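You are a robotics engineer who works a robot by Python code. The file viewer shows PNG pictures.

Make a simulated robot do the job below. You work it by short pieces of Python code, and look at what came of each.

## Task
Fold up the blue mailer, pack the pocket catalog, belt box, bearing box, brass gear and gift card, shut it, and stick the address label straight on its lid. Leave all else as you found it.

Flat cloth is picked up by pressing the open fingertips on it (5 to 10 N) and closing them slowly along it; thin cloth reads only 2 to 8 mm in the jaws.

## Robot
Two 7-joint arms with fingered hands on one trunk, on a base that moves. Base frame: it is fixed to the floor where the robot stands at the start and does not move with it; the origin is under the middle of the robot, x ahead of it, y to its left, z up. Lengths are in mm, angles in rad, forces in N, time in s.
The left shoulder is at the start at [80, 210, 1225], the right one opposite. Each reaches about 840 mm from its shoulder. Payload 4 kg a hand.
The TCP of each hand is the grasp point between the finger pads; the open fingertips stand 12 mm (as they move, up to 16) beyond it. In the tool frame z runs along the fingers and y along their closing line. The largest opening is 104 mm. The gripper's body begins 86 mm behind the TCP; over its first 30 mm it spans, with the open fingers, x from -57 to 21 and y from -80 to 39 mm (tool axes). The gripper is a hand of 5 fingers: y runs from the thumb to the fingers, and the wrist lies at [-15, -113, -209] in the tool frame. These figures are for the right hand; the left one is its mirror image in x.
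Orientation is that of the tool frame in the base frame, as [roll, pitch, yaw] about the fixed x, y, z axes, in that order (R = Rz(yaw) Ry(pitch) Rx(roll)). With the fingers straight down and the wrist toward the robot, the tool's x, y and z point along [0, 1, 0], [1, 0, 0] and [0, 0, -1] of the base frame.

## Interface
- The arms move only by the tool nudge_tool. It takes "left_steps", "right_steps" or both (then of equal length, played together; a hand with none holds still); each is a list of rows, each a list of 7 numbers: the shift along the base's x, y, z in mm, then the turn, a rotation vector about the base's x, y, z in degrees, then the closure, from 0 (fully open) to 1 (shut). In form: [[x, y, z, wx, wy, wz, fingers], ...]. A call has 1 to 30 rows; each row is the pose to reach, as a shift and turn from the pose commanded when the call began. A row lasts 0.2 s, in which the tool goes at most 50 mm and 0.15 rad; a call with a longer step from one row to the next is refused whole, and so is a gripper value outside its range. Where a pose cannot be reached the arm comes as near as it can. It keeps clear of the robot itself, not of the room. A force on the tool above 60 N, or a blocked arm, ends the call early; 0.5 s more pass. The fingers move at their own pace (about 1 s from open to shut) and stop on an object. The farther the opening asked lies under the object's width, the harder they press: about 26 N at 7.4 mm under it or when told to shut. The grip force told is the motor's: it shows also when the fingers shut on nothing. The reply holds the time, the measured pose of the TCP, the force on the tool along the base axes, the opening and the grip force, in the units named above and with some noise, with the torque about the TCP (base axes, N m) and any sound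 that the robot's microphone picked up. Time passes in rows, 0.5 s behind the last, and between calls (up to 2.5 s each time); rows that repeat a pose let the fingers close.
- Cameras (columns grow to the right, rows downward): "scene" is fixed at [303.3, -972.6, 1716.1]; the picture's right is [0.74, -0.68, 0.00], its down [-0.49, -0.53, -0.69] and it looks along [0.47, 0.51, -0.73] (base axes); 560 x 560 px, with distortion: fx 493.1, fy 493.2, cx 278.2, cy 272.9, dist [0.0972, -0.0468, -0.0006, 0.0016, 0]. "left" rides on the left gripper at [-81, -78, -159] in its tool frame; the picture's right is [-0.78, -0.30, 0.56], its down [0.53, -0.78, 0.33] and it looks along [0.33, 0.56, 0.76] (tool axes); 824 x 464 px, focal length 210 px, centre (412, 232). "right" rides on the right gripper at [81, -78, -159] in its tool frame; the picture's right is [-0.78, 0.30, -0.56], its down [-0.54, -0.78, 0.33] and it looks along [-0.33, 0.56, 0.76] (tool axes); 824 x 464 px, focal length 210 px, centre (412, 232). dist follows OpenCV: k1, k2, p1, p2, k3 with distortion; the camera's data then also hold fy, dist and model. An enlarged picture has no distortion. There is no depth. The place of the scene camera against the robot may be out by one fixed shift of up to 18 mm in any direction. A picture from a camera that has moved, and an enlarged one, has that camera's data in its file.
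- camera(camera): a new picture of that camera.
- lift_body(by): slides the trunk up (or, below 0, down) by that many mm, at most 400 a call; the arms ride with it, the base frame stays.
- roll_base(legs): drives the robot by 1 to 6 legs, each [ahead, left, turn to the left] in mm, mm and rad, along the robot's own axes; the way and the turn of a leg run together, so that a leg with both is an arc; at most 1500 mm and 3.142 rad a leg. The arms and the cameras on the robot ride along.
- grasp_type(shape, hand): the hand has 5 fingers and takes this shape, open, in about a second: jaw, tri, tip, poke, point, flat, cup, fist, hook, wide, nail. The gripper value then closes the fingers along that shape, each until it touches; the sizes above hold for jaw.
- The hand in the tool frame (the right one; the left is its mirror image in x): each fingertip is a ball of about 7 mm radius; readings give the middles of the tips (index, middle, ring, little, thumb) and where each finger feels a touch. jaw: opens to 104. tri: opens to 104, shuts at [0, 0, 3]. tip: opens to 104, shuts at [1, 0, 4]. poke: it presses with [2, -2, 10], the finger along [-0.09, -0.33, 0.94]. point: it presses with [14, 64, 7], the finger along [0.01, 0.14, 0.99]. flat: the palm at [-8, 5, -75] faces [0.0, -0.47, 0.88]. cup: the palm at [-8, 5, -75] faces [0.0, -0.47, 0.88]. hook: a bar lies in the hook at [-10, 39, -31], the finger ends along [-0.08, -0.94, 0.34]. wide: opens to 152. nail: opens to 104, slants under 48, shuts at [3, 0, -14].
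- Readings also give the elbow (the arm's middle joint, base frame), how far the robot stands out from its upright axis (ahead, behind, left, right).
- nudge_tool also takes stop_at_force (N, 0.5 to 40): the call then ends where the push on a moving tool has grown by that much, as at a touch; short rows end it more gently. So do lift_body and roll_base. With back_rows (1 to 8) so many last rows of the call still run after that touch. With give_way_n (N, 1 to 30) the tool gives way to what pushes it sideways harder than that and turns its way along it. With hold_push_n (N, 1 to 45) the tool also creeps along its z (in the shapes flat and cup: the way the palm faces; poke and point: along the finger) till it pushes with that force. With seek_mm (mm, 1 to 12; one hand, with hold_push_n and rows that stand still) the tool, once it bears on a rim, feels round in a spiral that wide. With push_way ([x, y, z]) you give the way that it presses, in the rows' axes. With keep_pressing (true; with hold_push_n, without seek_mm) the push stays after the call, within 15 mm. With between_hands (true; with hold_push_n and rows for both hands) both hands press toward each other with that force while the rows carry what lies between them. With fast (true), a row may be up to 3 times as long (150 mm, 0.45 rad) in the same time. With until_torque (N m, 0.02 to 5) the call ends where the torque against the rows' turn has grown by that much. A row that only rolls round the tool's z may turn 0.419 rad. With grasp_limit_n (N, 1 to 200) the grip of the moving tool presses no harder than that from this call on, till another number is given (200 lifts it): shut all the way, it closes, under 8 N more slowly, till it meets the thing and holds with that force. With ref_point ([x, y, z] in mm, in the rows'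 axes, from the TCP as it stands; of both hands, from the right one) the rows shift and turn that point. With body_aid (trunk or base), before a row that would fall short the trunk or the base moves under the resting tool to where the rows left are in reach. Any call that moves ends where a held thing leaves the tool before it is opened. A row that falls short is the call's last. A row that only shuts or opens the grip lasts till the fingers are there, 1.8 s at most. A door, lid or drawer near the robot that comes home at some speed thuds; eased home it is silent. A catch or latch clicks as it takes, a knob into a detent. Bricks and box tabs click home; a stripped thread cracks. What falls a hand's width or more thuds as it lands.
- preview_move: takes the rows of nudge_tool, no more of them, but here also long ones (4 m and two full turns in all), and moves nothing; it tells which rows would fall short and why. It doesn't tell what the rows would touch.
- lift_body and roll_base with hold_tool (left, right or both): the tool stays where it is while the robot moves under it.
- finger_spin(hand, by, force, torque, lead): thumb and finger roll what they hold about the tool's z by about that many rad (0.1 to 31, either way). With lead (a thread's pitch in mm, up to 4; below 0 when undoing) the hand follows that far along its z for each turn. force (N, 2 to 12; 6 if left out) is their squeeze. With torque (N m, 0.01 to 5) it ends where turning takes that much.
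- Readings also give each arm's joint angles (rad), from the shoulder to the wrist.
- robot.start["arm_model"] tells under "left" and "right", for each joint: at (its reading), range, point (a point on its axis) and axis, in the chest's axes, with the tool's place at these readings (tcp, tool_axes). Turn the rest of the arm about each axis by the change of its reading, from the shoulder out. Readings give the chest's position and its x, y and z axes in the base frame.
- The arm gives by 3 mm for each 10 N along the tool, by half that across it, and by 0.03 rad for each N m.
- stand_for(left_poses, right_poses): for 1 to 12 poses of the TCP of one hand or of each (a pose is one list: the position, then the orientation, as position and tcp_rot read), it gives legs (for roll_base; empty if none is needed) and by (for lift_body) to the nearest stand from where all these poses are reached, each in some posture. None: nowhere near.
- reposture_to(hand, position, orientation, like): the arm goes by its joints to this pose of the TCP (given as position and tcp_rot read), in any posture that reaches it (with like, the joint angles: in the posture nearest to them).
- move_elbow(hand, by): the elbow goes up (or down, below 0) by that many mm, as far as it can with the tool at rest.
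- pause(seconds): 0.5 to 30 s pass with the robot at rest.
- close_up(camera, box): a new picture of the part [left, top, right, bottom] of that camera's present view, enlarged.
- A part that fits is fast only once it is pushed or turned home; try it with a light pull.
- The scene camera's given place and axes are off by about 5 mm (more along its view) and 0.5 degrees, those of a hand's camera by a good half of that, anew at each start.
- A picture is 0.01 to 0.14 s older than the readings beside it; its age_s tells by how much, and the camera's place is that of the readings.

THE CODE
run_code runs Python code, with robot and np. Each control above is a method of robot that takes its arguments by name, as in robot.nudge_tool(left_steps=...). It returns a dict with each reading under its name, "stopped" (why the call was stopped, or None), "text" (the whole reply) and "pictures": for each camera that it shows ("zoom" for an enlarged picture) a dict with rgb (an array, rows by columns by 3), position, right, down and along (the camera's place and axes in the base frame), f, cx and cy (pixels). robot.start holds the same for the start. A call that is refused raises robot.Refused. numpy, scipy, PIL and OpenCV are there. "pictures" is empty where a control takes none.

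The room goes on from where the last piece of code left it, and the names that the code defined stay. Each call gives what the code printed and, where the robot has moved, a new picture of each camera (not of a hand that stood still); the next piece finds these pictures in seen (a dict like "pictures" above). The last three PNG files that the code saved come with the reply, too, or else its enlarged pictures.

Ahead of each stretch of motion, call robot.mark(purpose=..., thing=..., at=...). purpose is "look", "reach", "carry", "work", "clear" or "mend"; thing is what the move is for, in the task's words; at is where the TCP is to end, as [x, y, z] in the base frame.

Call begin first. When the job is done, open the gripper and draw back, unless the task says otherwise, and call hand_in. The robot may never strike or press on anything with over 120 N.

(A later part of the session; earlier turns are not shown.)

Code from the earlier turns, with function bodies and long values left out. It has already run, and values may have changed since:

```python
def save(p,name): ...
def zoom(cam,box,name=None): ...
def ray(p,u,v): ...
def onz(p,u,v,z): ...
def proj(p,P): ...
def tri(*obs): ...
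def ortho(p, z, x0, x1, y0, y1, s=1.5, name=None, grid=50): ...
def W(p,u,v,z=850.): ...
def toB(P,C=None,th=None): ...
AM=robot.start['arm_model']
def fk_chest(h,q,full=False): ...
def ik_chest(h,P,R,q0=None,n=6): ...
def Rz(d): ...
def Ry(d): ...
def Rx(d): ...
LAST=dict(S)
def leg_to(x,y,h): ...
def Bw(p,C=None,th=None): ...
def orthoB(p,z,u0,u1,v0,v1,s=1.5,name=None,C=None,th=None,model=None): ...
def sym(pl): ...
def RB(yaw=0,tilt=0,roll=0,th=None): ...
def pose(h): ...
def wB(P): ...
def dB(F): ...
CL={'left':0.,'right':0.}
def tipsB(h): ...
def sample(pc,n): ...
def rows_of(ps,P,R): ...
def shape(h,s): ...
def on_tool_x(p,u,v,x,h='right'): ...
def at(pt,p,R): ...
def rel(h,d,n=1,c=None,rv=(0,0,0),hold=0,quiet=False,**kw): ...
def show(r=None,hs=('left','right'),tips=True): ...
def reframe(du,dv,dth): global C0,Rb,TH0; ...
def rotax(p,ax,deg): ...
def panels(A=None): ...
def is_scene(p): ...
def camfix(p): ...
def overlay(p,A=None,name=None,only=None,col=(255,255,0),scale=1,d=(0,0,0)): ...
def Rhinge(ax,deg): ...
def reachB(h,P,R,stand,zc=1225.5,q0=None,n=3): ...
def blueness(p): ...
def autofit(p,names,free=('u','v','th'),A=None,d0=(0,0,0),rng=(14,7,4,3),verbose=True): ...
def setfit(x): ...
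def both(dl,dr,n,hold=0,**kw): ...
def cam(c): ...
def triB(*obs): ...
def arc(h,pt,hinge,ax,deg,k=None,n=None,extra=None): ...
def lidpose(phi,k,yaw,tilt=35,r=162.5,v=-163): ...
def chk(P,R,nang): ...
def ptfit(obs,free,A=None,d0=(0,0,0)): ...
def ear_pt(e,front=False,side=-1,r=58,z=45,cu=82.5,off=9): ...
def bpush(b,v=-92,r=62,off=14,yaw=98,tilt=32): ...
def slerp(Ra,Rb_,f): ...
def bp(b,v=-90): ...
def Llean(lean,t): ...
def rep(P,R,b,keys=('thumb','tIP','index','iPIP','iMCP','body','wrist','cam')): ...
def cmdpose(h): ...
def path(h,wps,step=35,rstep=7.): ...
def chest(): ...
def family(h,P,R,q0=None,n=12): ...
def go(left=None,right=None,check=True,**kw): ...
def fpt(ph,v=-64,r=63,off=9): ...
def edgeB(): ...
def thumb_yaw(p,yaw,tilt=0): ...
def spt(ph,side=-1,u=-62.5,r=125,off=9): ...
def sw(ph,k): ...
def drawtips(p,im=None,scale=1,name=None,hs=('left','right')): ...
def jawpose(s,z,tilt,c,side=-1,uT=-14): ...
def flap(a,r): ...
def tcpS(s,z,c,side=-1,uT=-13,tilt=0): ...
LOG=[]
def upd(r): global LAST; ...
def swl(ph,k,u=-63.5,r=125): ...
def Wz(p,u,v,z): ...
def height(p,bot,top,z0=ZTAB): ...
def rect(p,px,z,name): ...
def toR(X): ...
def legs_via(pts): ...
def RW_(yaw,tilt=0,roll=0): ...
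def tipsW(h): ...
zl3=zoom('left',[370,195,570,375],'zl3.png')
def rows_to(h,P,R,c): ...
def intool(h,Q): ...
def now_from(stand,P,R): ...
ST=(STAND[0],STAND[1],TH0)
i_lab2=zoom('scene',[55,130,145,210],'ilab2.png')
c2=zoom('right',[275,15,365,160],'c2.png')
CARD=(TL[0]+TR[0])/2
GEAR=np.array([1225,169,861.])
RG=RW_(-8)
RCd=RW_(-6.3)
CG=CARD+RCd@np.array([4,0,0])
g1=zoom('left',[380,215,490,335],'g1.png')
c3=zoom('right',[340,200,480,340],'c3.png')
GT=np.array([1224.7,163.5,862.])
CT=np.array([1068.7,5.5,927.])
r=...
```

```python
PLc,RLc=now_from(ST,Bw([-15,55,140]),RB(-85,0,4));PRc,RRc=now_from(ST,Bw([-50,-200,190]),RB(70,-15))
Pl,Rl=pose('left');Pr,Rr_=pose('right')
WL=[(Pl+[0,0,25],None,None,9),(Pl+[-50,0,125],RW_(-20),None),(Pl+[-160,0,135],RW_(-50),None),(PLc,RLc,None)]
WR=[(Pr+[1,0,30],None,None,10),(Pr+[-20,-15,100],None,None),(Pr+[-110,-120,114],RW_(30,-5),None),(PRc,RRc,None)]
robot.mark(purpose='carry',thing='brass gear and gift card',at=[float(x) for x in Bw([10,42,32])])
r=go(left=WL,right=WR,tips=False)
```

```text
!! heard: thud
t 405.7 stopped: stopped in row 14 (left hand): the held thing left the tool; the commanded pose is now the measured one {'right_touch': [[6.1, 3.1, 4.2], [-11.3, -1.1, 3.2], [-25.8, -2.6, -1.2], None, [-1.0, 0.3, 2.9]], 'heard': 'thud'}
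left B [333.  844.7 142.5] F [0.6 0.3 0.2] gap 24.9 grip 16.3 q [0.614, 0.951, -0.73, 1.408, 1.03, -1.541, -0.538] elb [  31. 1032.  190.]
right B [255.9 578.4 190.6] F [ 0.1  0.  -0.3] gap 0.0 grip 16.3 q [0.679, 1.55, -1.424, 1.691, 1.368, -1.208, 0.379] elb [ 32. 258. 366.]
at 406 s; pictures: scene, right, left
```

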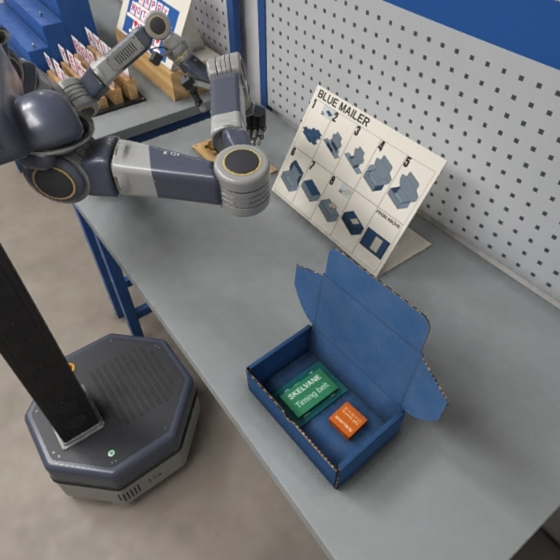

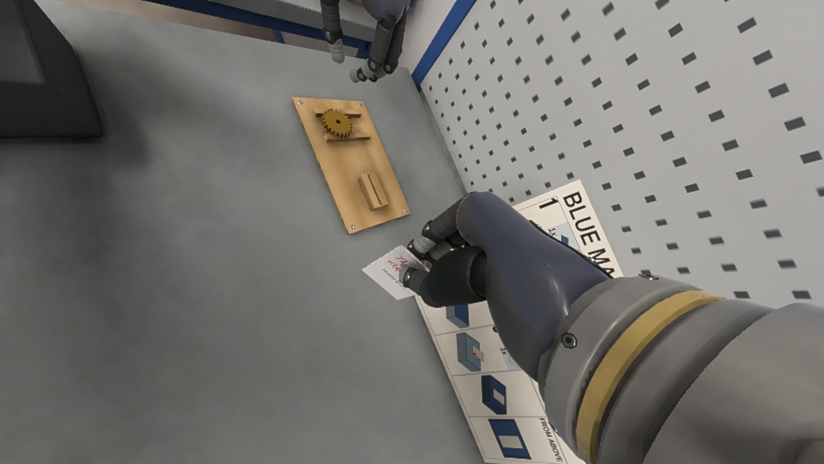

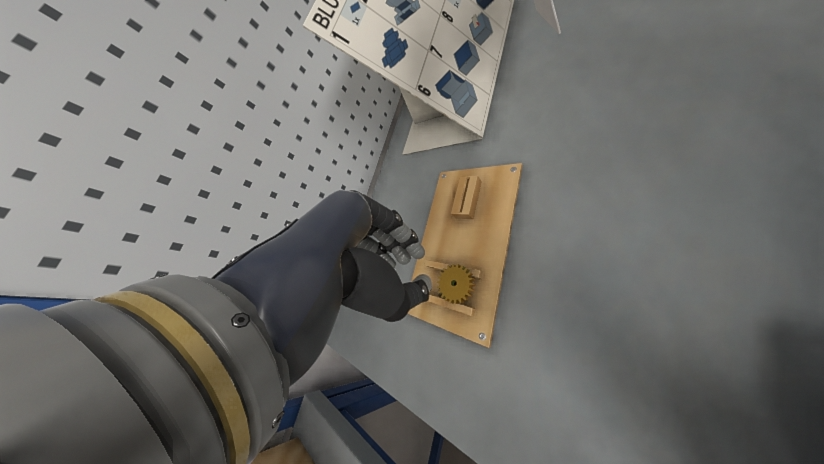

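```python
g2=zoom('left',[405,245,505,335],'g2.png');g3=zoom('right',[295,90,385,160],'g3.png');c5=zoom('right',[345,215,465,315],'c5.png');c6=zoom('left',[490,0,600,60],'c6.png')
```

```text
at 406 s; pictures: g3.png, c5.png, c6.png
```

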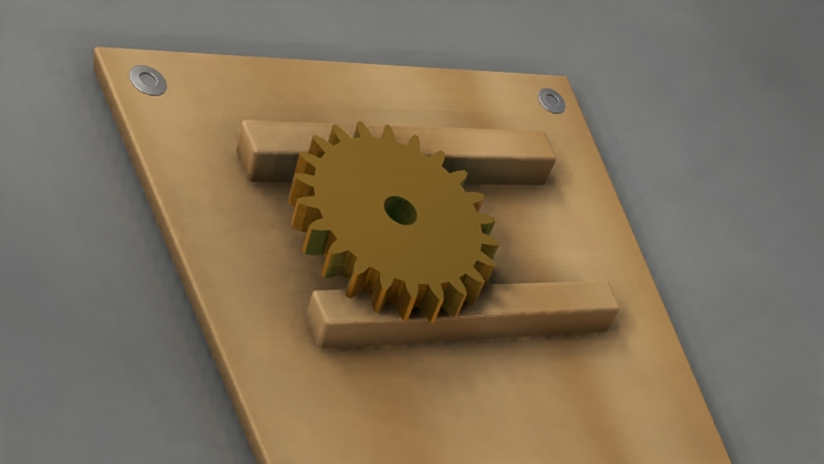

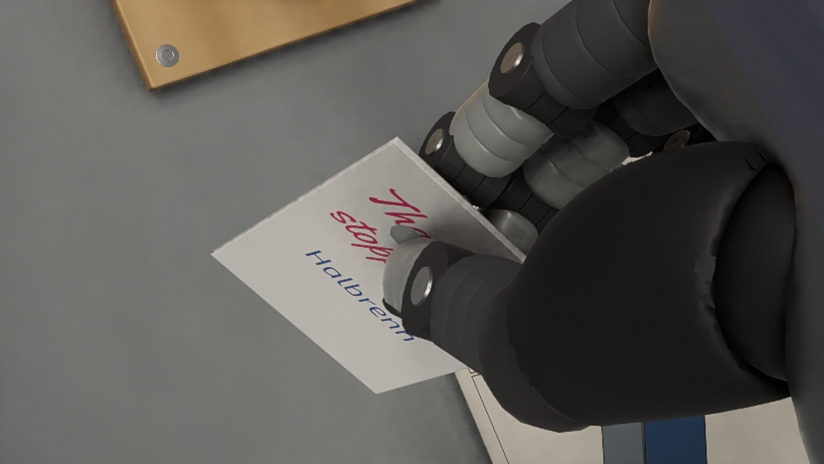

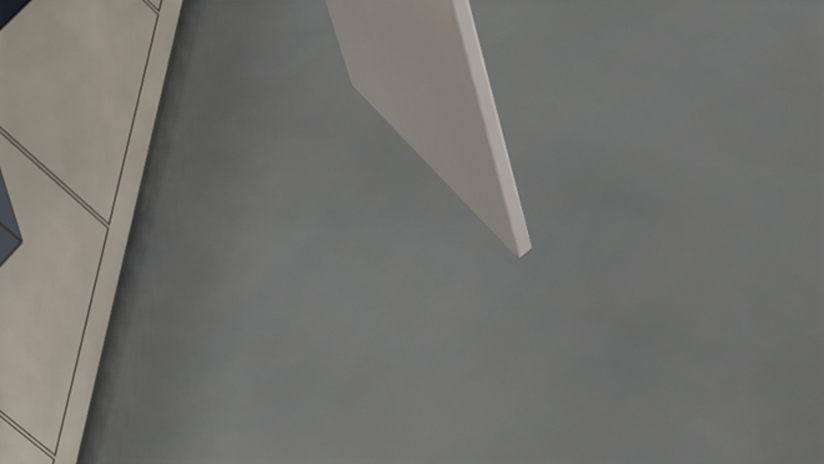

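```python
save(g2,'g2.png')
for a,b in [((212,254),(531,249)),((377,393),(353,87))]:
    X,e=tri((c5,*a),(c6,*b));print(intool('right',X).round(1),e)
print('rails',[onz(g3,*q,866.5).round(1).tolist() for q in [(243,120),(546,131),(555,158),(252,152),(313,290),(609,282),(619,308),(324,320)]])
print('gear',onz(g3,400,210,877))
for i in range(-4,0): print([l for l in LOG[i].split('\n') if l.startswith('left_fingertips') or l.startswith('left_touch')])
```

```text
[24.6  0.8 61.5] [0.8, 0.8]
[-30.2  -8.9  62.9] [0.1, 0.1]
rails [[1046.0, 180.7, 866.5], [1136.5, 170.1, 866.5], [1134.5, 161.0, 866.5], [1043.7, 171.3, 866.5], [1039.7, 130.5, 866.5], [1129.9, 119.2, 866.5], [1128.5, 110.6, 866.5], [1038.2, 121.8, 866.5]]
gear [1069.44  143.01  877.  ]
['left_fingertips: [[-5.6, 46.6, 4.5], [11.0, 45.8, 4.1], [28.1, 45.5, 1.1], [42.4, 45.7, -14.3], [0.5, -46.4, 3.4]]']
['left_fingertips: [[-5.8, 43.4, 4.1], [10.4, 44.2, 4.5], [28.2, 44.7, 1.4], [41.4, 45.3, -12.7], [0.9, -43.2, 2.5]]', 'left_touch: [-, [8.7, 43.9, 11.7], -, -, -]']
['left_fingertips: [[-6.4, 30.5, 4.0], [10.7, 33.8, 3.7], [27.6, 25.8, -0.1], [42.5, 27.8, -11.8], [-0.8, -27.1, 3.4]]', 'left_touch: [[-3.2, 27.5, 3.4], [10.0, 28.6, 4.2], [25.3, 22.6, 1.8], -, [0.1, -22.6, 4.2]]']
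['left_fingertips: [[-5.3, 15.3, 3.2], [10.8, 18.9, 3.0], [27.0, 21.8, -0.6], [42.7, 23.0, -12.3], [-0.4, -9.9, 0.4]]']
at 406 s; pictures: g2.png
```

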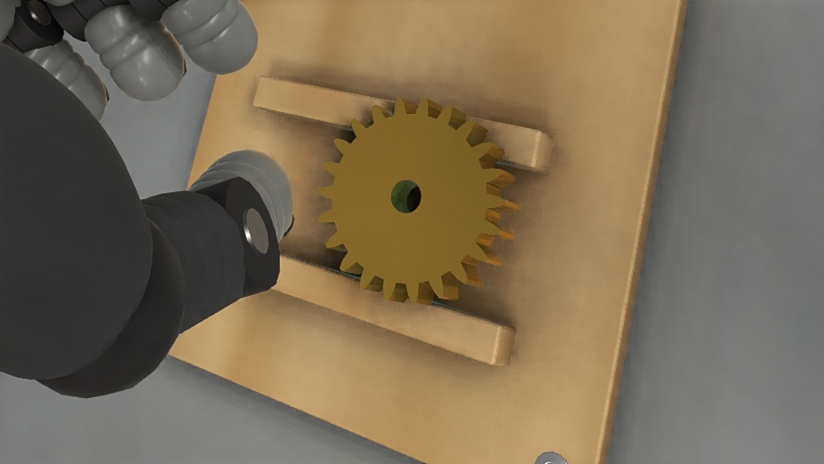

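```python
print(tri((g2,405,196),(g3,400,210)),onz(g2,405,196,877))
print('rails L',[onz(g2,*q,866.5).round(1).tolist() for q in [(260,77),(254,106),(540,131),(531,168),(500,325),(492,362)]])
tips2=[(402,98),(426,99),(451,107),(473,124),(492,147),(503,174),(505,203),(498,231),(485,256),(466,277),(441,289),(413,294),(385,291),(361,281),(341,268),(326,246),(318,220),(318,192),(324,165),(336,141),(354,120),(377,105)]
for z in (874,877):
    Q=np.array([onz(g2,*q,z) for q in tips2]);c=Q.mean(0);print(c.round(1),np.linalg.norm(Q-c,axis=1).round(1))
tips3=[(361,122),(388,125),(416,135),(443,150),(466,171),(484,194),(495,220),(499,243),(493,263),(480,278),(461,286),(436,288),(410,283),(382,273),(355,258),(331,237),(313,213),(302,188),(299,165),(303,146),(315,134),(336,125)]
Q=np.array([onz(g3,*q,877) for q in tips3]);c=Q.mean(0);print(c.round(1),np.linalg.norm(Q-c,axis=1).round(1))
```

```text
(array([1063.54,  139.77,  881.41]), [2.7, 2.7]) [1062.68  140.03  877.  ]
rails L [[1121.5, 108.7, 866.5], [1121.9, 118.0, 866.5], [1031.8, 117.6, 866.5], [1033.2, 127.6, 866.5], [1037.3, 167.9, 866.5], [1038.4, 177.1, 866.5]]
[1063.7  139.5  874. ] [26.9 26.7 26.8 26.6 27.  27.4 27.3 26.8 26.5 26.5 25.8 25.5 25.7 26.2
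 27.4 27.7 27.7 27.2 26.9 26.8 26.8 26.8]
[1062.3  139.8  877. ] [26.6 26.4 26.5 26.3 26.8 27.1 27.  26.5 26.2 26.2 25.5 25.2 25.4 25.9
 27.1 27.4 27.4 26.9 26.6 26.5 26.5 26.6]
[1070.4  144.6  877. ] [25.1 25.2 25.3 25.9 26.  26.5 26.7 27.3 27.1 26.8 26.1 25.3 24.5 24.4
 24.7 24.9 25.2 25.7 26.1 26.5 26.  25.4]
at 406 s; pictures: none, as the robot has not moved
```

```python
GEAR=np.array([1065,140,877.]);RG=RW_(-6.5)
robot.mark(purpose='mend',thing='brass gear',at=[1065,140,872])
r=shape('left','tri');print(r['left_fingertips'])
r=go(left=[(GEAR+[0,0,70],RW_(-18),0.2),(GEAR+[0,-0.5,22],RG,0.25,22)],tips=False)
print(tipsW('left').round(1),LAST['left_fingertips'])
g4=zoom('left',[365,205,485,335],'g4.png')
```

```text
[[-7.1, 57.6, 2.5], [8.4, 56.8, 4.9], [25.5, -8.6, -51.8], [35.6, -9.1, -57.2], [0.6, -58.0, 1.8]]
t 408.8 stopped:  {'right_touch': [[6.4, 1.9, 3.7], [-11.2, -1.3, 2.9], [-27.0, -2.9, -0.9], None, [-0.3, -0.9, 3.1]]}
left B [352.9 844.8  46.9] F [-0.1 -0.7 -0.4] gap 76.7 grip 0.2 q [0.527, 0.667, -0.819, 1.487, 0.284, -1.328, 0.344] elb [ -6. 985. 136.]
[[1111.   128.2  894.3]
 [1111.5  146.3  893.9]
 [1061.8  167.2  953.3]
 [1062.1  177.7  960.1]
 [1020.2  147.   894.7]] [[-8.5, 46.2, 3.4], [9.6, 44.6, 3.8], [24.8, -7.4, -55.3], [35.2, -8.4, -62.1], [-0.2, -46.2, 3.4]]
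at 409 s; pictures: scene, left, g4.png
```

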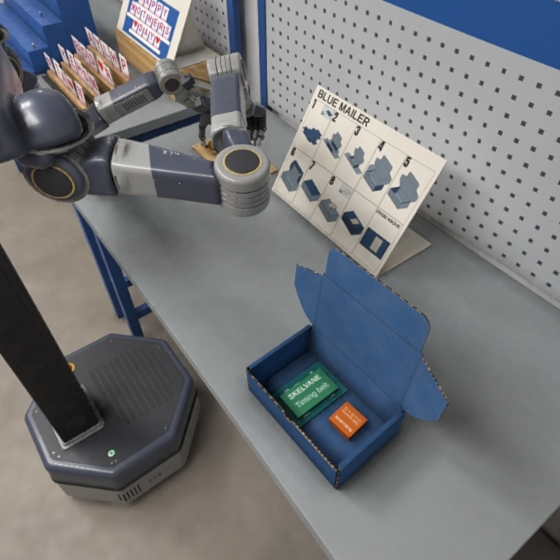

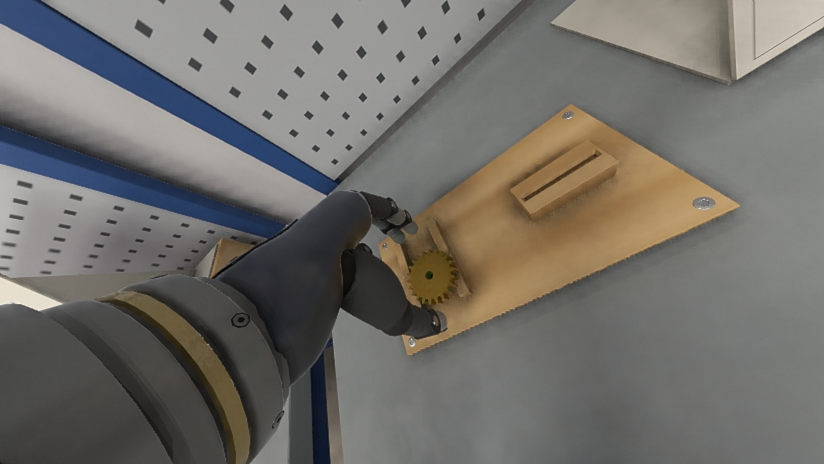

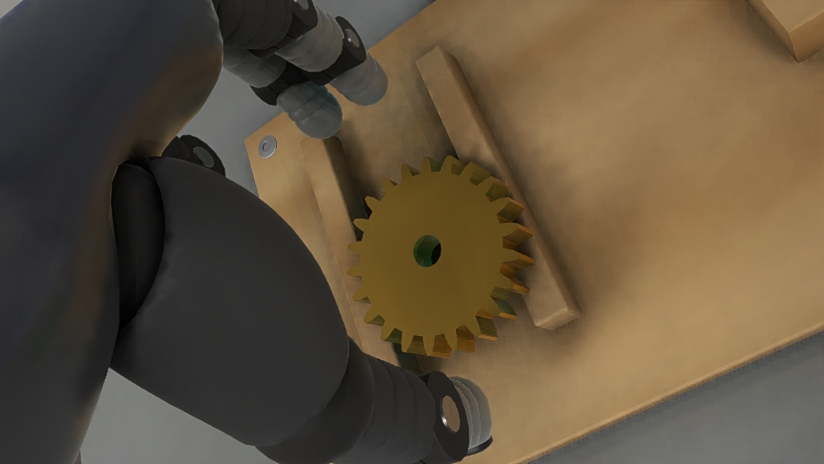

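```python
G=onz(g4,427,250,877);print(G,tri((g4,427,250),(g2,405,196)),onz(g4,416,62,866.5),onz(g4,535,325,866.5))
r=go(left=[(np.array([1064.5,140.3,872.3]),RG,0.3,9)],tips=False)
print(tipsW('left').round(1))
r=upd(robot.nudge_tool(left_steps=[[0,0,0,0,0,0,0.4]]+[[0,0,0,0,0,0,0.8]]*4,grasp_limit_n=24));CL['left']=0.8
show(r,['left'],False)
r=rel('left',[0,0,22],n=3,hold=2)
```

```text
[1064.7   137.73  877.  ] (array([1066.06,  139.56,  871.9 ]), [0.9, 0.9]) [1124.65  115.08  866.5 ] [1034.99  124.9   866.5 ]
t 410.7 stopped: stopped in row 3 (left hand): the arm was blocked (forearm on something outside); the commanded pose is now th {'right_touch': [[5.1, 2.8, 2.9], [-9.9, 0.0, 2.8], [-26.2, -3.2, -0.5], None, [-1.1, -0.2, 3.2]], 'the left forearm leant on something, up to 71 N': '', 'hardest press of base, trunk or arm so far': '70 N', 'stops so far': 1}
['the left forearm leant on something, up to 71 N']
left B [356.8 846.7  42.5] F [ 0.3 -0.5 -0.1] gap 72.4 grip 0.1 q [0.585, 0.7, -0.923, 1.477, 0.316, -1.276, 0.391] elb [  -7. 1002.  142.]
[[1112.8  130.7  890.1]
 [1114.6  147.3  890. ]
 [1064.8  168.8  948.8]
 [1064.9  179.2  955.7]
 [1025.7  148.3  889.6]]
t 412.9 stopped:  {'left_mean force': [-0.06, 0.03, -0.02], 'right_mean force': [-0.06, 0.11, 0.06], 'right_touch': [[6.4, 1.7, 3.0], [-10.0, -0.3, 3.1], [-27.2, -3.5, -0.7], None, [-0.1, -0.1, 2.5]], 'hardest press of base, trunk or arm so far': '70 N', 'stops so far': 1}
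left B [355.7 846.3  44.1] F [ 0.2 -0.4 -0.6] gap 20.9 grip 0.0 q [0.585, 0.7, -0.922, 1.477, 0.318, -1.278, 0.389] elb [ -9. 998. 142.]
t 414.0 stopped:  {'left_mean force': [0.08, 0.47, -0.01], 'right_mean force': [-0.07, 0.21, -0.11], 'right_touch': [[5.5, 2.3, 3.3], [-10.6, 0.5, 2.2], [-27.7, -3.4, -2.1], None, [-0.1, 0.1, 3.0]], 'hardest press of base, trunk or arm so far': '70 N', 'stops so far': 1}
left B [356.8 844.2  66.8] F [ 0.1  0.  -0.4] gap 20.7 grip 0.0 q [0.572, 0.737, -0.899, 1.506, 0.339, -1.339, 0.394] elb [   4. 1004.  151.]
   tips [[374.9, 835.3, 63.2], [374.6, 851.8, 63.2], [350.1, 869.1, 122.1], [349.7, 879.5, 129.0], [337.9, 845.4, 64.0]]
at 414 s; hardest press of base, trunk or arm so far: 70 N; pictures: scene, left
```

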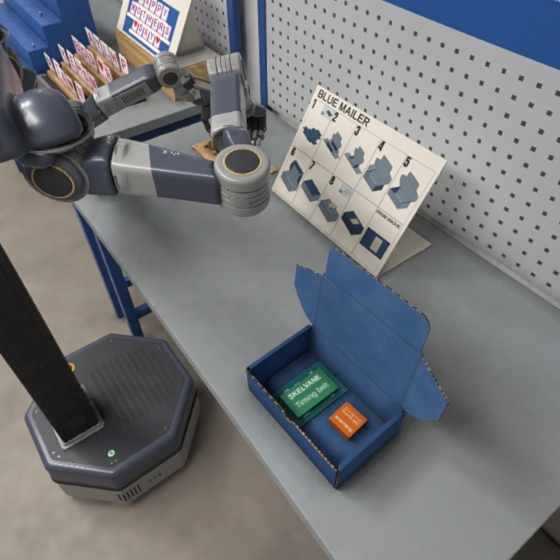

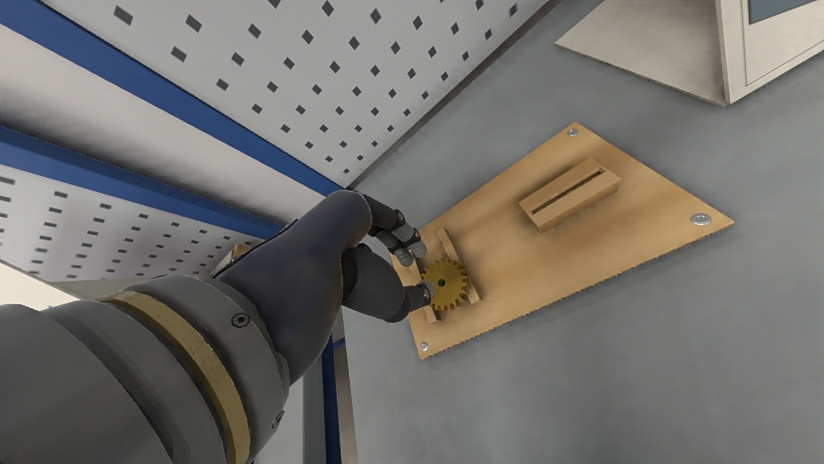

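```python
print(LAST['left_elbow'],LAST['chest position'])
d1=zoom('right',[0,0,200,160],'d1.png')
d2=zoom('scene',[55,90,175,210],'d2.png')
family('left',np.array([1064.5,140.3,872.3]),RG)
```

```text
[726.5, 320.1, 1002.1] [460.4, 17.4, 1231.9]
[ 0.47  1.74 -2.4   1.44  0.95 -0.5   1.56] [ 104. 1027.  445.]
[ 0.64  1.52 -2.07  1.44  0.87 -0.72  1.26] [  82. 1076.  375.]
[ 0.74  1.24 -1.75  1.44  0.72 -0.93  0.98] [  49. 1091.  286.]
[ 0.75  0.95 -1.42  1.44  0.54 -1.1   0.71] [  16. 1065.  205.]
[ 0.65  0.74 -1.09  1.44  0.37 -1.2   0.48] [  -7. 1019.  152.]
[ 0.49  0.6  -0.76  1.44  0.23 -1.25  0.31] [-21. 973. 125.]
[ 0.28  0.52 -0.44  1.44  0.12 -1.27  0.17] [-29. 933. 112.]
[ 0.05  0.49 -0.11  1.44  0.02 -1.28  0.05] [-33. 896. 107.]
[-0.17  0.5   0.22  1.44 -0.07 -1.28 -0.06] [-36. 861. 108.]
[-0.4   0.54  0.55  1.44 -0.17 -1.27 -0.18] [-36. 824. 115.]
[-0.59  0.64  0.87  1.44 -0.29 -1.23 -0.33] [-32. 781. 132.]
[-0.74  0.8   1.2   1.44 -0.44 -1.17 -0.52] [-23. 732. 167.]
at 414 s; hardest press of base, trunk or arm so far: 70 N; pictures: d1.png, d2.png
```

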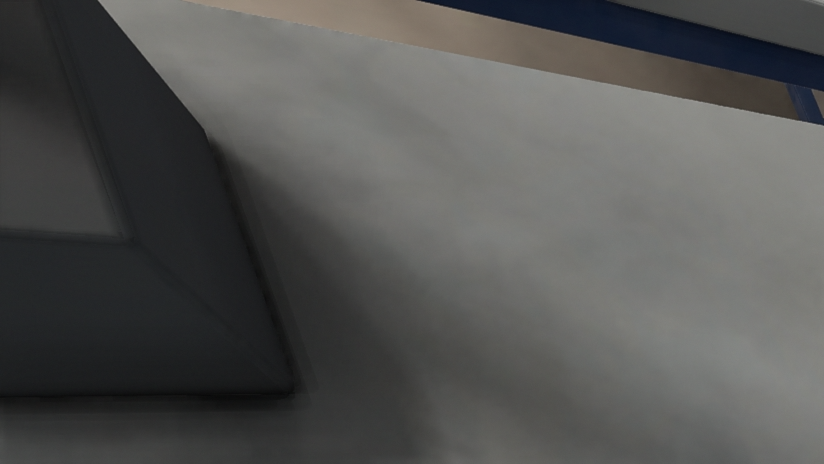

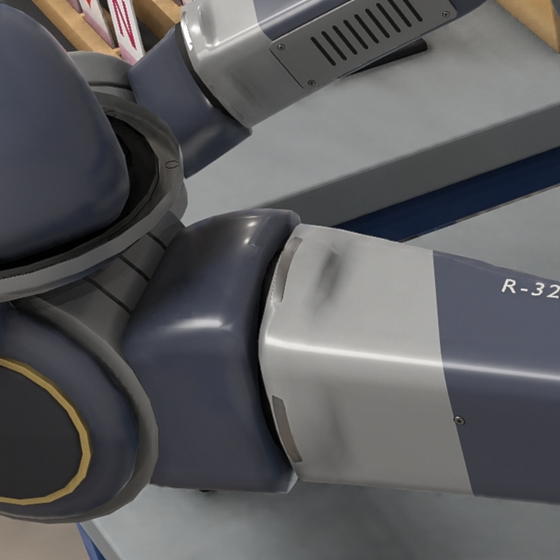

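```python
print('now',onz(d1,295,390,850.3),onz(d1,205,130,850.3),'scene before',onz(camfix(i_lab2),495,355,850.3),onz(camfix(i_lab2),273,440,850.3))
robot.mark(purpose='mend',thing='brass gear',at=[1065,140,872])
r=upd(robot.move_elbow(hand='left',by=110));show(r,['left'],False);print(LAST['left_elbow'])
r=go(left=[(np.array([1064.5,140,905]),RG,0.28,12),(np.array([1064.5,140,872.3]),RG,0.3,10)],tips=False)
print(tipsW('left').round(1),LAST['left_elbow'])
```

```text
now [795.32 175.26 850.3 ] [811.77 290.01 850.3 ] scene before [791.81 182.3  850.3 ] [685.42 194.69 850.3 ]
t 415.5 stopped:  {'right_touch': [[6.4, 1.7, 3.2], [-10.1, -0.4, 3.0], [-27.1, -3.0, -1.0], None, [-0.7, 0.1, 2.2]], 'hardest press of base, trunk or arm so far': '70 N', 'stops so far': 1}
left B [356.3 844.1  66.3] F [ 0.4 -0.4 -0.2] gap 20.7 grip 0.1 q [0.77, 1.159, -1.517, 1.508, 0.688, -1.11, 0.817] elb [  33. 1089.  262.]
[760.3, 403.0, 1113.1]
t 417.2 stopped:  {'right_touch': [[6.1, 2.1, 4.1], [-9.7, 0.3, 3.1], [-26.6, -3.4, -0.8], None, [-1.2, -0.1, 3.1]], 'hardest press of base, trunk or arm so far': '70 N', 'stops so far': 1}
left B [352.2 844.5  19.8] F [0.7 0.5 0.3] gap 74.0 grip 0.1 q [0.773, 1.08, -1.573, 1.449, 0.623, -1.031, 0.82] elb [  28. 1083.  241.]
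[[1107.4  126.7  866.6]
 [1108.9  146.   866.6]
 [1061.1  167.   926.2]
 [1061.3  177.4  933. ]
 [1022.1  146.1  867.8]] [754.8, 397.9, 1092.3]
at 417 s; hardest press of base, trunk or arm so far: 70 N; pictures: scene, left
```

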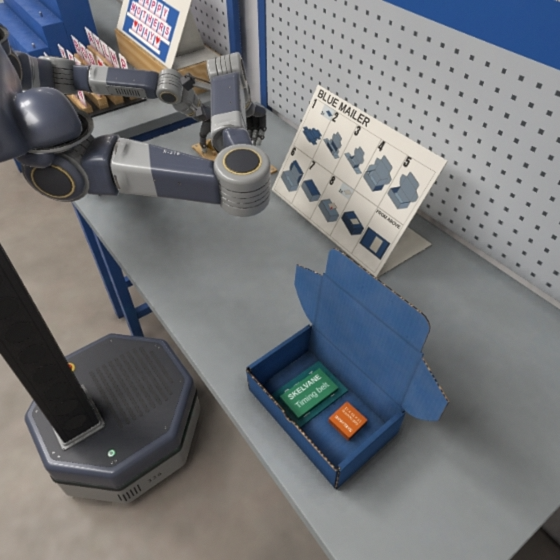

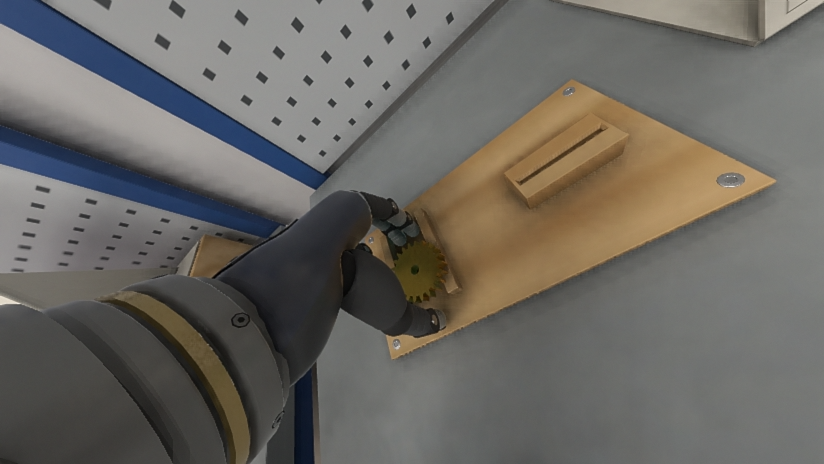

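```python
r=upd(robot.nudge_tool(left_steps=[[0,0,1.2,0,0,0,0.4]]+[[0,0,1.2,0,0,0,0.8]]*4,grasp_limit_n=24));CL['left']=0.8
show(r,['left'],False);print(r['left_fingertips'])
if not r['stopped'] and r['left_finger_gap']>38:
    r=rel('left',[0,0,24],n=3,hold=2)
g5=zoom('left',[365,205,485,335],'g5.png')
```

```text
t 419.2 stopped:  {'left_mean force': [-0.28, 0.02, -0.19], 'left_touch': [[-9.0, 26.0, -38.2], None, [24.6, 6.0, -41.2], None, [-1.0, -15.3, -7.1]], 'right_mean force': [-0.19, -0.08, -0.41], 'right_touch': [[6.6, 2.2, 2.7], [-10.5, -0.6, 2.3], [-26.8, -3.2, -0.9], None, [-1.5, -0.3, 3.5]], 'hardest press of base, trunk or arm so far': '70 N', 'stops so far': 1}
left B [352.  844.7  21.3] F [ 0.4 -0.2  0.5] gap 17.2 grip 3.5 q [0.775, 1.08, -1.571, 1.452, 0.623, -1.035, 0.822] elb [  28. 1083.  241.]
[[-7.4, 12.7, 2.4], [9.2, 9.3, 1.7], [25.1, -6.7, -64.8], [35.6, -6.8, -69.3], [0.1, -15.7, 2.3]]
at 419 s; hardest press of base, trunk or arm so far: 70 N; pictures: scene, left, g5.png
```

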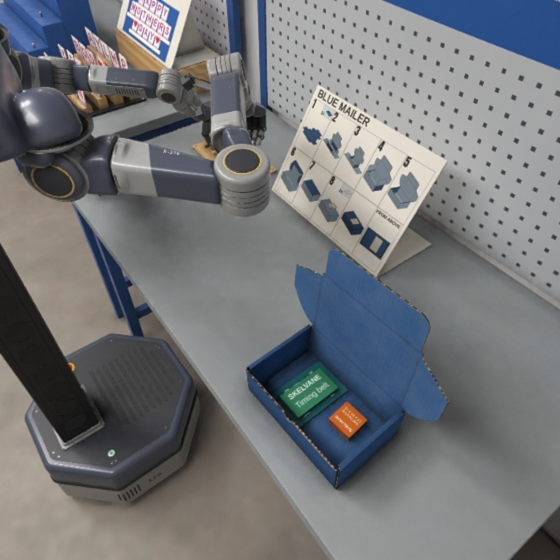

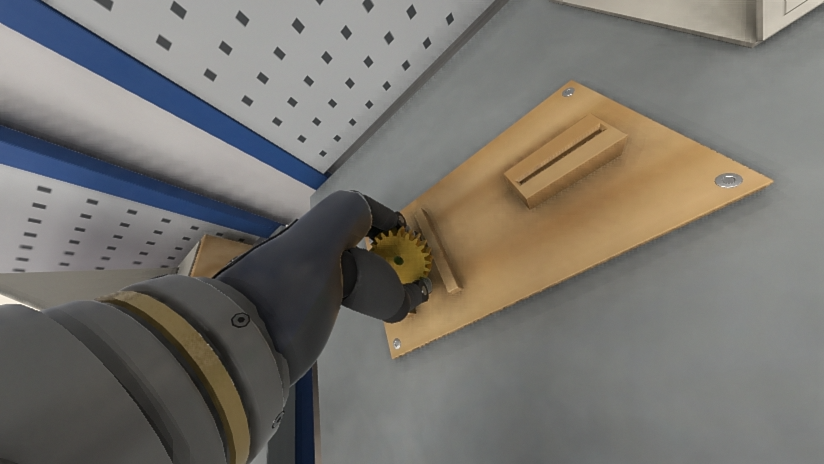

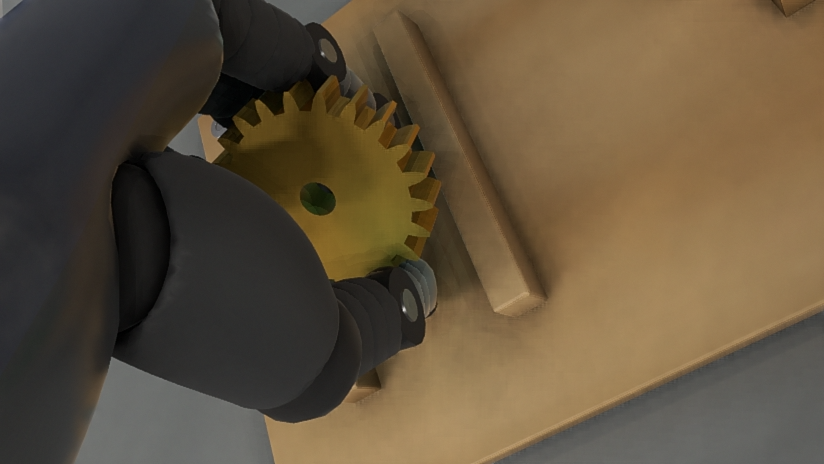

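```python
g6=zoom('left',[365,220,445,300],'g6.png')
g7=zoom('right',[280,60,400,160],'g7.png')
```

```text
at 419 s; hardest press of base, trunk or arm so far: 70 N; pictures: g6.png, g7.png
```

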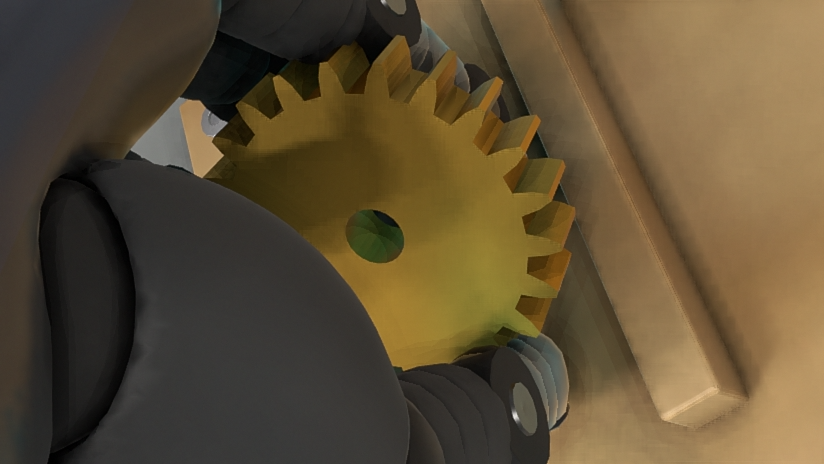

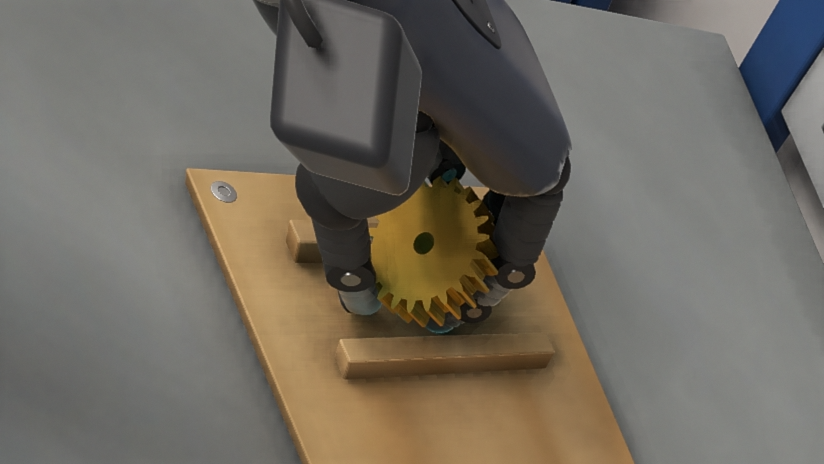

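```python
PLc,RLc=now_from(ST,Bw([-15,60,125]),RB(-85));PRc,RRc=now_from(ST,Bw([-50,-200,190]),RB(70,-15))
Pl,Rl=pose('left')
WL=[(Pl+[0,0,20],None,None,8),(Pl+[-40,-10,70],RW_(-25),None,20),(PLc,RLc,None,22)]
WR=[(PRc,RRc,None)]
robot.mark(purpose='carry',thing='brass gear and gift card',at=[float(x) for x in Bw([10,42,32])])
r=go(left=WL,right=WR,tips=False,rstep=6)
print(r['left_fingertips'],LAST['left_elbow'])
```

```text
t 420.5 stopped: stopped in row 5 (left hand): the held thing left the tool; the commanded pose is now the measured one {'right_touch': [[6.4, 2.6, 3.3], [-10.0, 0.4, 3.0], [-26.2, -3.5, -1.7], None, [-1.5, -0.4, 2.9]], 'hardest press of base, trunk or arm so far': '70 N', 'stops so far': 1}
left B [348.9 843.4  47.8] F [-0.4 -0.6 -0.2] gap 19.4 grip 0.0 q [0.789, 1.131, -1.546, 1.51, 0.688, -1.075, 0.784] elb [  28. 1089.  253.]
right B [247.3 558.1 190.9] F [-0.6  0.2 -0.7] gap 0.0 grip 16.0 q [0.733, 1.532, -1.41, 1.693, 1.435, -1.229, 0.215] elb [ 19. 250. 366.]
[[-7.9, 17.9, 4.5], [9.1, 17.9, 3.8], [25.4, -6.6, -56.2], [36.5, -8.2, -61.8], [-0.8, -17.8, 2.8]] [754.6, 403.6, 1104.1]
at 421 s; hardest press of base, trunk or arm so far: 70 N; pictures: scene, right, left
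```

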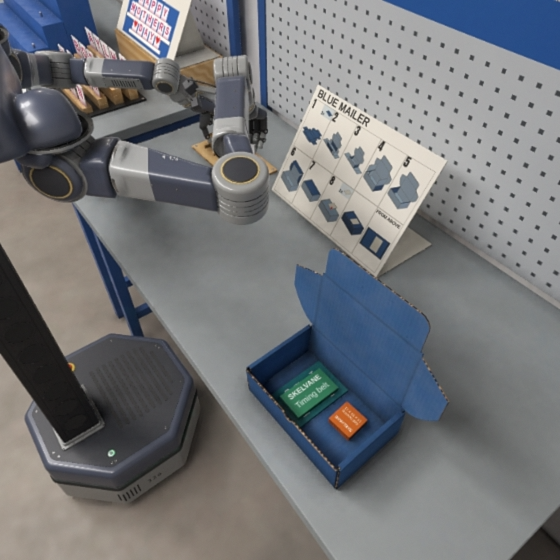

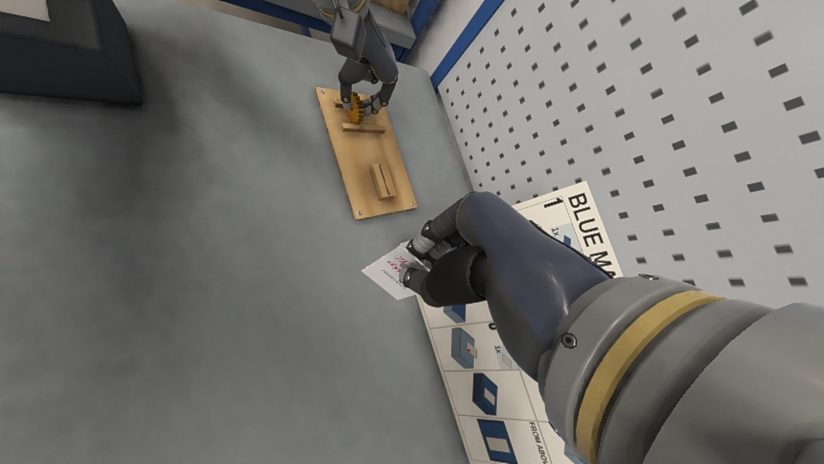

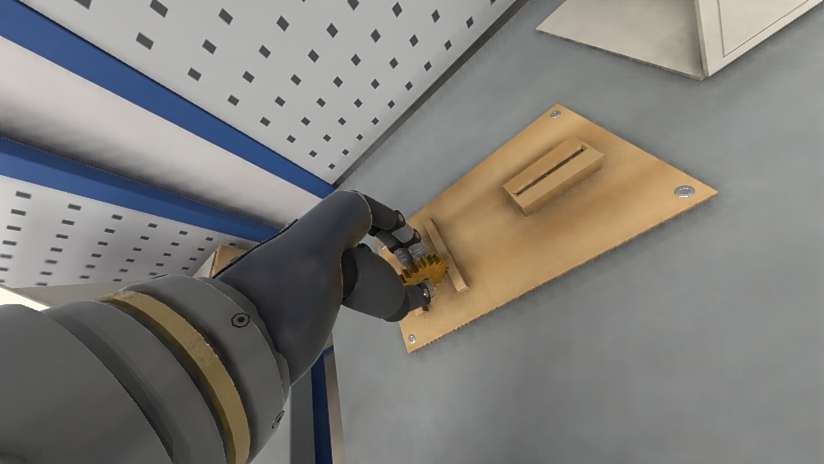

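```python
g6=zoom('left',[380,230,470,320],'g6.png')
g7=zoom('right',[315,65,415,150],'g7.png')
print(tipsW('left').round(1),pose('left')[0])
```

```text
[[1078.5  130.2  894.2]
 [1081.1  147.   895. ]
 [1059.5  166.7  955.1]
 [1059.6  177.9  960.7]
 [1044.3  142.6  896. ]] [1062.   140.7  898.8]
at 421 s; hardest press of base, trunk or arm so far: 70 N; pictures: g6.png, g7.png
```

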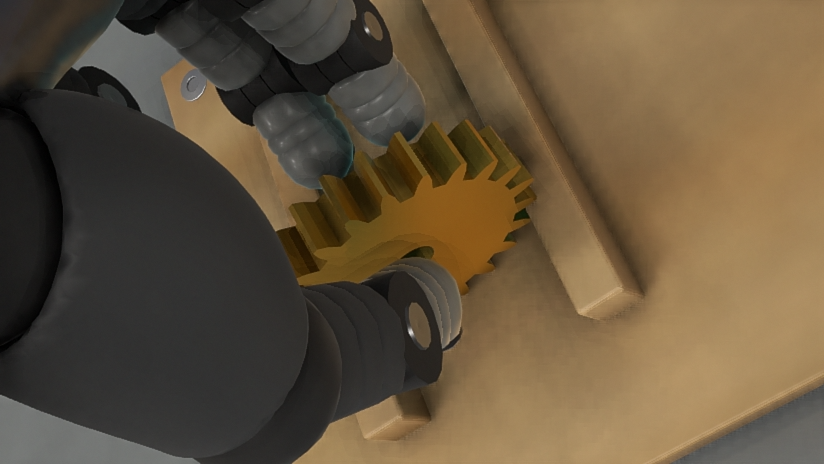

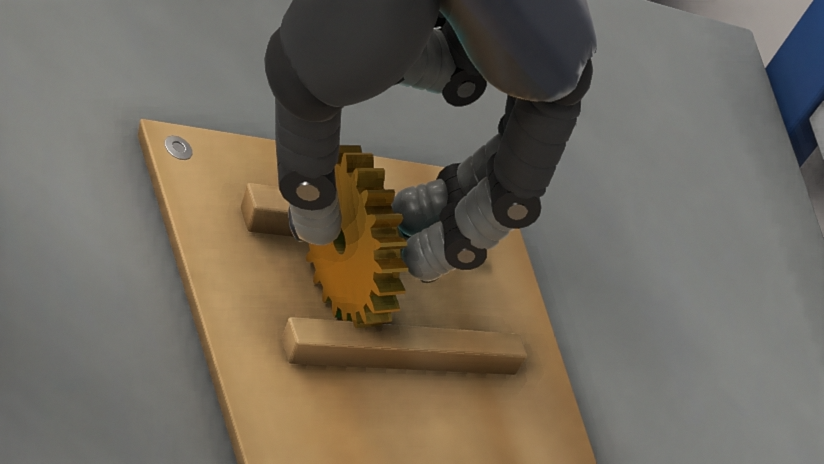

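```python
print(tri((g6,423,257),(g7,339,240)))
robot.mark(purpose='mend',thing='brass gear',at=[1061,141,892])
r=upd(robot.nudge_tool(left_steps=[[-1.5,1,-4,0,0,0,0.8],[-2,1.5,-6.5,0,0,0,0.8],[-2,1.5,-6.5,0,0,0,0.9]]+[[-2,1.5,-6.5,0,0,0,1.0]]*3,grasp_limit_n=24));CL['left']=1.0
show(r,['left'],False);print(r['left_fingertips'])
if not r['stopped'] and r['left_finger_gap']>4:
    r=rel('left',[0,0,30],n=3,hold=1)
g6=zoom('left',[380,230,470,320],'g6.png')
g7=zoom('right',[315,55,415,150],'g7.png')
```

```text
(array([1049.49,  135.06,  897.41]), [1.2, 1.2])
t 422.7 stopped:  {'left_mean force': [0.4, 0.34, -0.14], 'left_touch': [[-9.4, 7.1, 2.6], [9.4, 6.9, 1.8], None, None, [-0.9, -3.1, 1.8]], 'right_mean force': [-0.34, -0.05, 0.08], 'right_touch': [[6.0, 2.6, 3.7], [-9.9, -0.3, 3.2], [-25.9, -3.3, -1.3], None, [-1.0, -0.3, 3.3]], 'hardest press of base, trunk or arm so far': '70 N', 'stops so far': 1}
left B [344.  844.3  41.6] F [-0.8 -0.   0.2] gap 9.3 grip 23.8 q [0.798, 1.115, -1.559, 1.511, 0.672, -1.065, 0.787] elb [  24. 1091.  250.]
[[-9.1, 11.6, 3.4], [8.8, 11.2, 3.1], [25.3, -7.2, -62.8], [35.7, -8.1, -67.6], [-0.2, -8.1, 2.1]]
t 423.7 stopped:  {'left_touch': [[-9.7, 7.2, 3.5], [10.0, 6.2, 2.1], None, None, [-0.3, -3.5, 2.1]], 'right_touch': [[5.8, 2.9, 4.2], [-10.1, 0.0, 2.8], [-26.5, -3.4, 0.1], None, [-1.4, 0.4, 3.1]], 'hardest press of base, trunk or arm so far': '70 N', 'stops so far': 1}
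left B [345.3 843.1  72.2] F [ 1.2  0.7 -1.4] gap 8.8 grip 23.9 q [0.796, 1.178, -1.518, 1.552, 0.733, -1.126, 0.785] elb [  31. 1098.  263.]
   tips [[356.0, 832.9, 68.8], [357.1, 851.9, 69.5], [342.1, 868.2, 137.1], [344.5, 880.1, 142.8], [337.2, 843.7, 70.1]]
at 424 s; hardest press of base, trunk or arm so far: 70 N; pictures: scene, left, g6.png, g7.png
```

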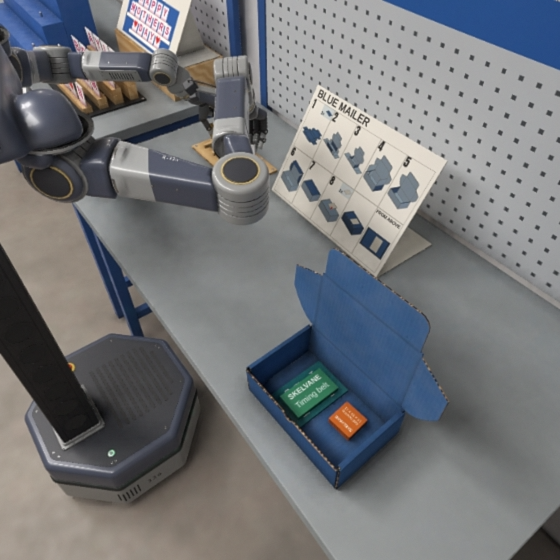

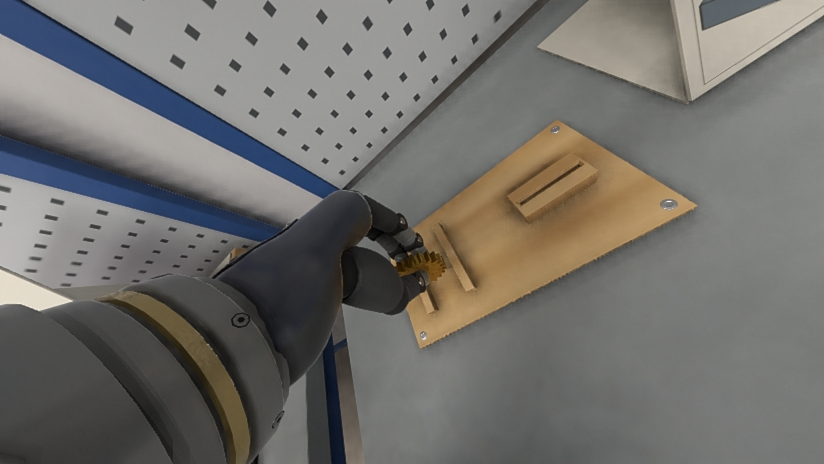

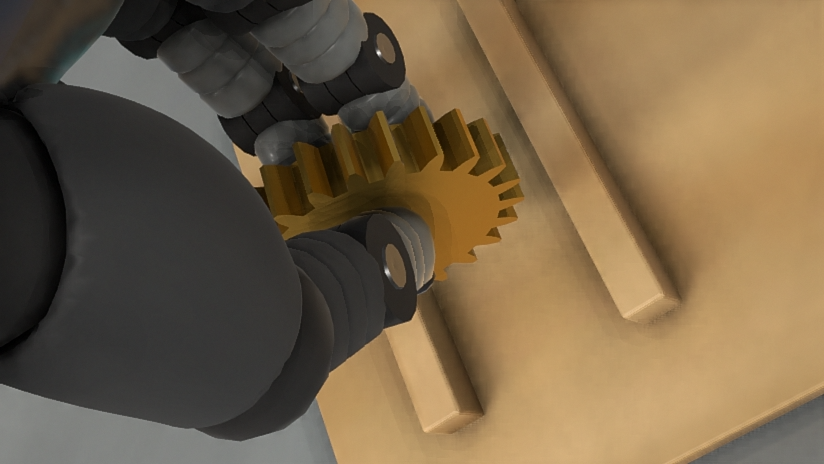

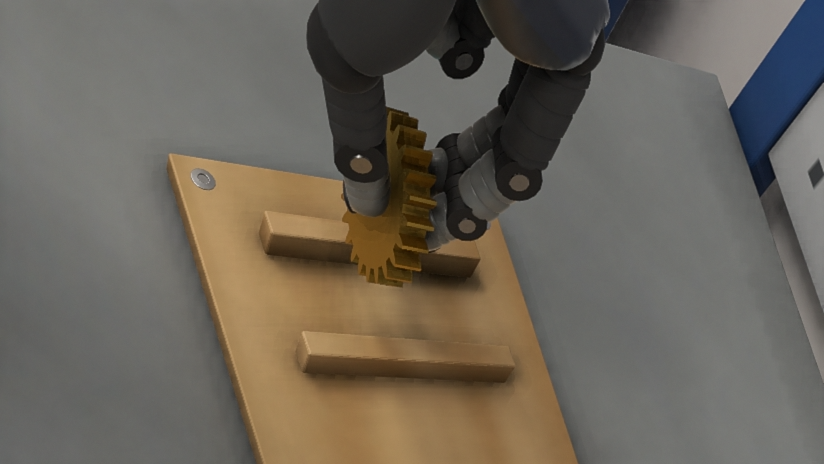

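```python
PLc,RLc=now_from(ST,Bw([-15,60,135]),RB(-85));PRc,RRc=now_from(ST,Bw([-50,-200,190]),RB(70,-15))
Pl,Rl=pose('left')
WL=[(Pl+[-45,-25,25],RW_(-30),None,25),(PLc,RLc,None,25)]
WR=[(PRc,RRc,None)]
robot.mark(purpose='carry',thing='brass gear and gift card',at=[float(x) for x in Bw([10,42,45])])
r=go(left=WL,right=WR,tips=False)
print(r['left_fingertips'],LAST['left_elbow'])
g6=zoom('left',[380,230,470,320],'g6.png')
```

```text
t 427.2 stopped:  {'left_touch': [[-10.2, 5.5, 3.2], [9.8, 6.9, 2.2], None, None, [-0.6, -4.0, 2.1]], 'right_touch': [[6.5, 2.5, 4.5], [-10.1, 0.3, 3.1], [-26.3, -3.2, 0.9], None, [-1.9, 0.0, 3.0]], 'hardest press of base, trunk or arm so far': '70 N', 'stops so far': 1}
left B [245.7 722.2 134.2] F [-0.4  0.6 -1.3] gap 8.3 grip 23.9 q [0.646, 1.297, -1.391, 1.48, 1.702, -1.22, -0.744] elb [  68. 1069.  295.]
right B [196.4 463.4 188.6] F [-0.2  0.5 -0.3] gap 0.0 grip 16.0 q [0.946, 1.515, -1.365, 1.67, 1.716, -1.44, -0.49] elb [-33. 209. 358.]
[[-9.7, 10.3, 2.9], [9.9, 10.9, 2.7], [25.2, -5.1, -66.4], [36.7, -5.3, -71.3], [-0.2, -8.1, 2.1]] [794.4, 381.1, 1145.7]
at 427 s; hardest press of base, trunk or arm so far: 70 N; pictures: scene, right, left, g6.png
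```

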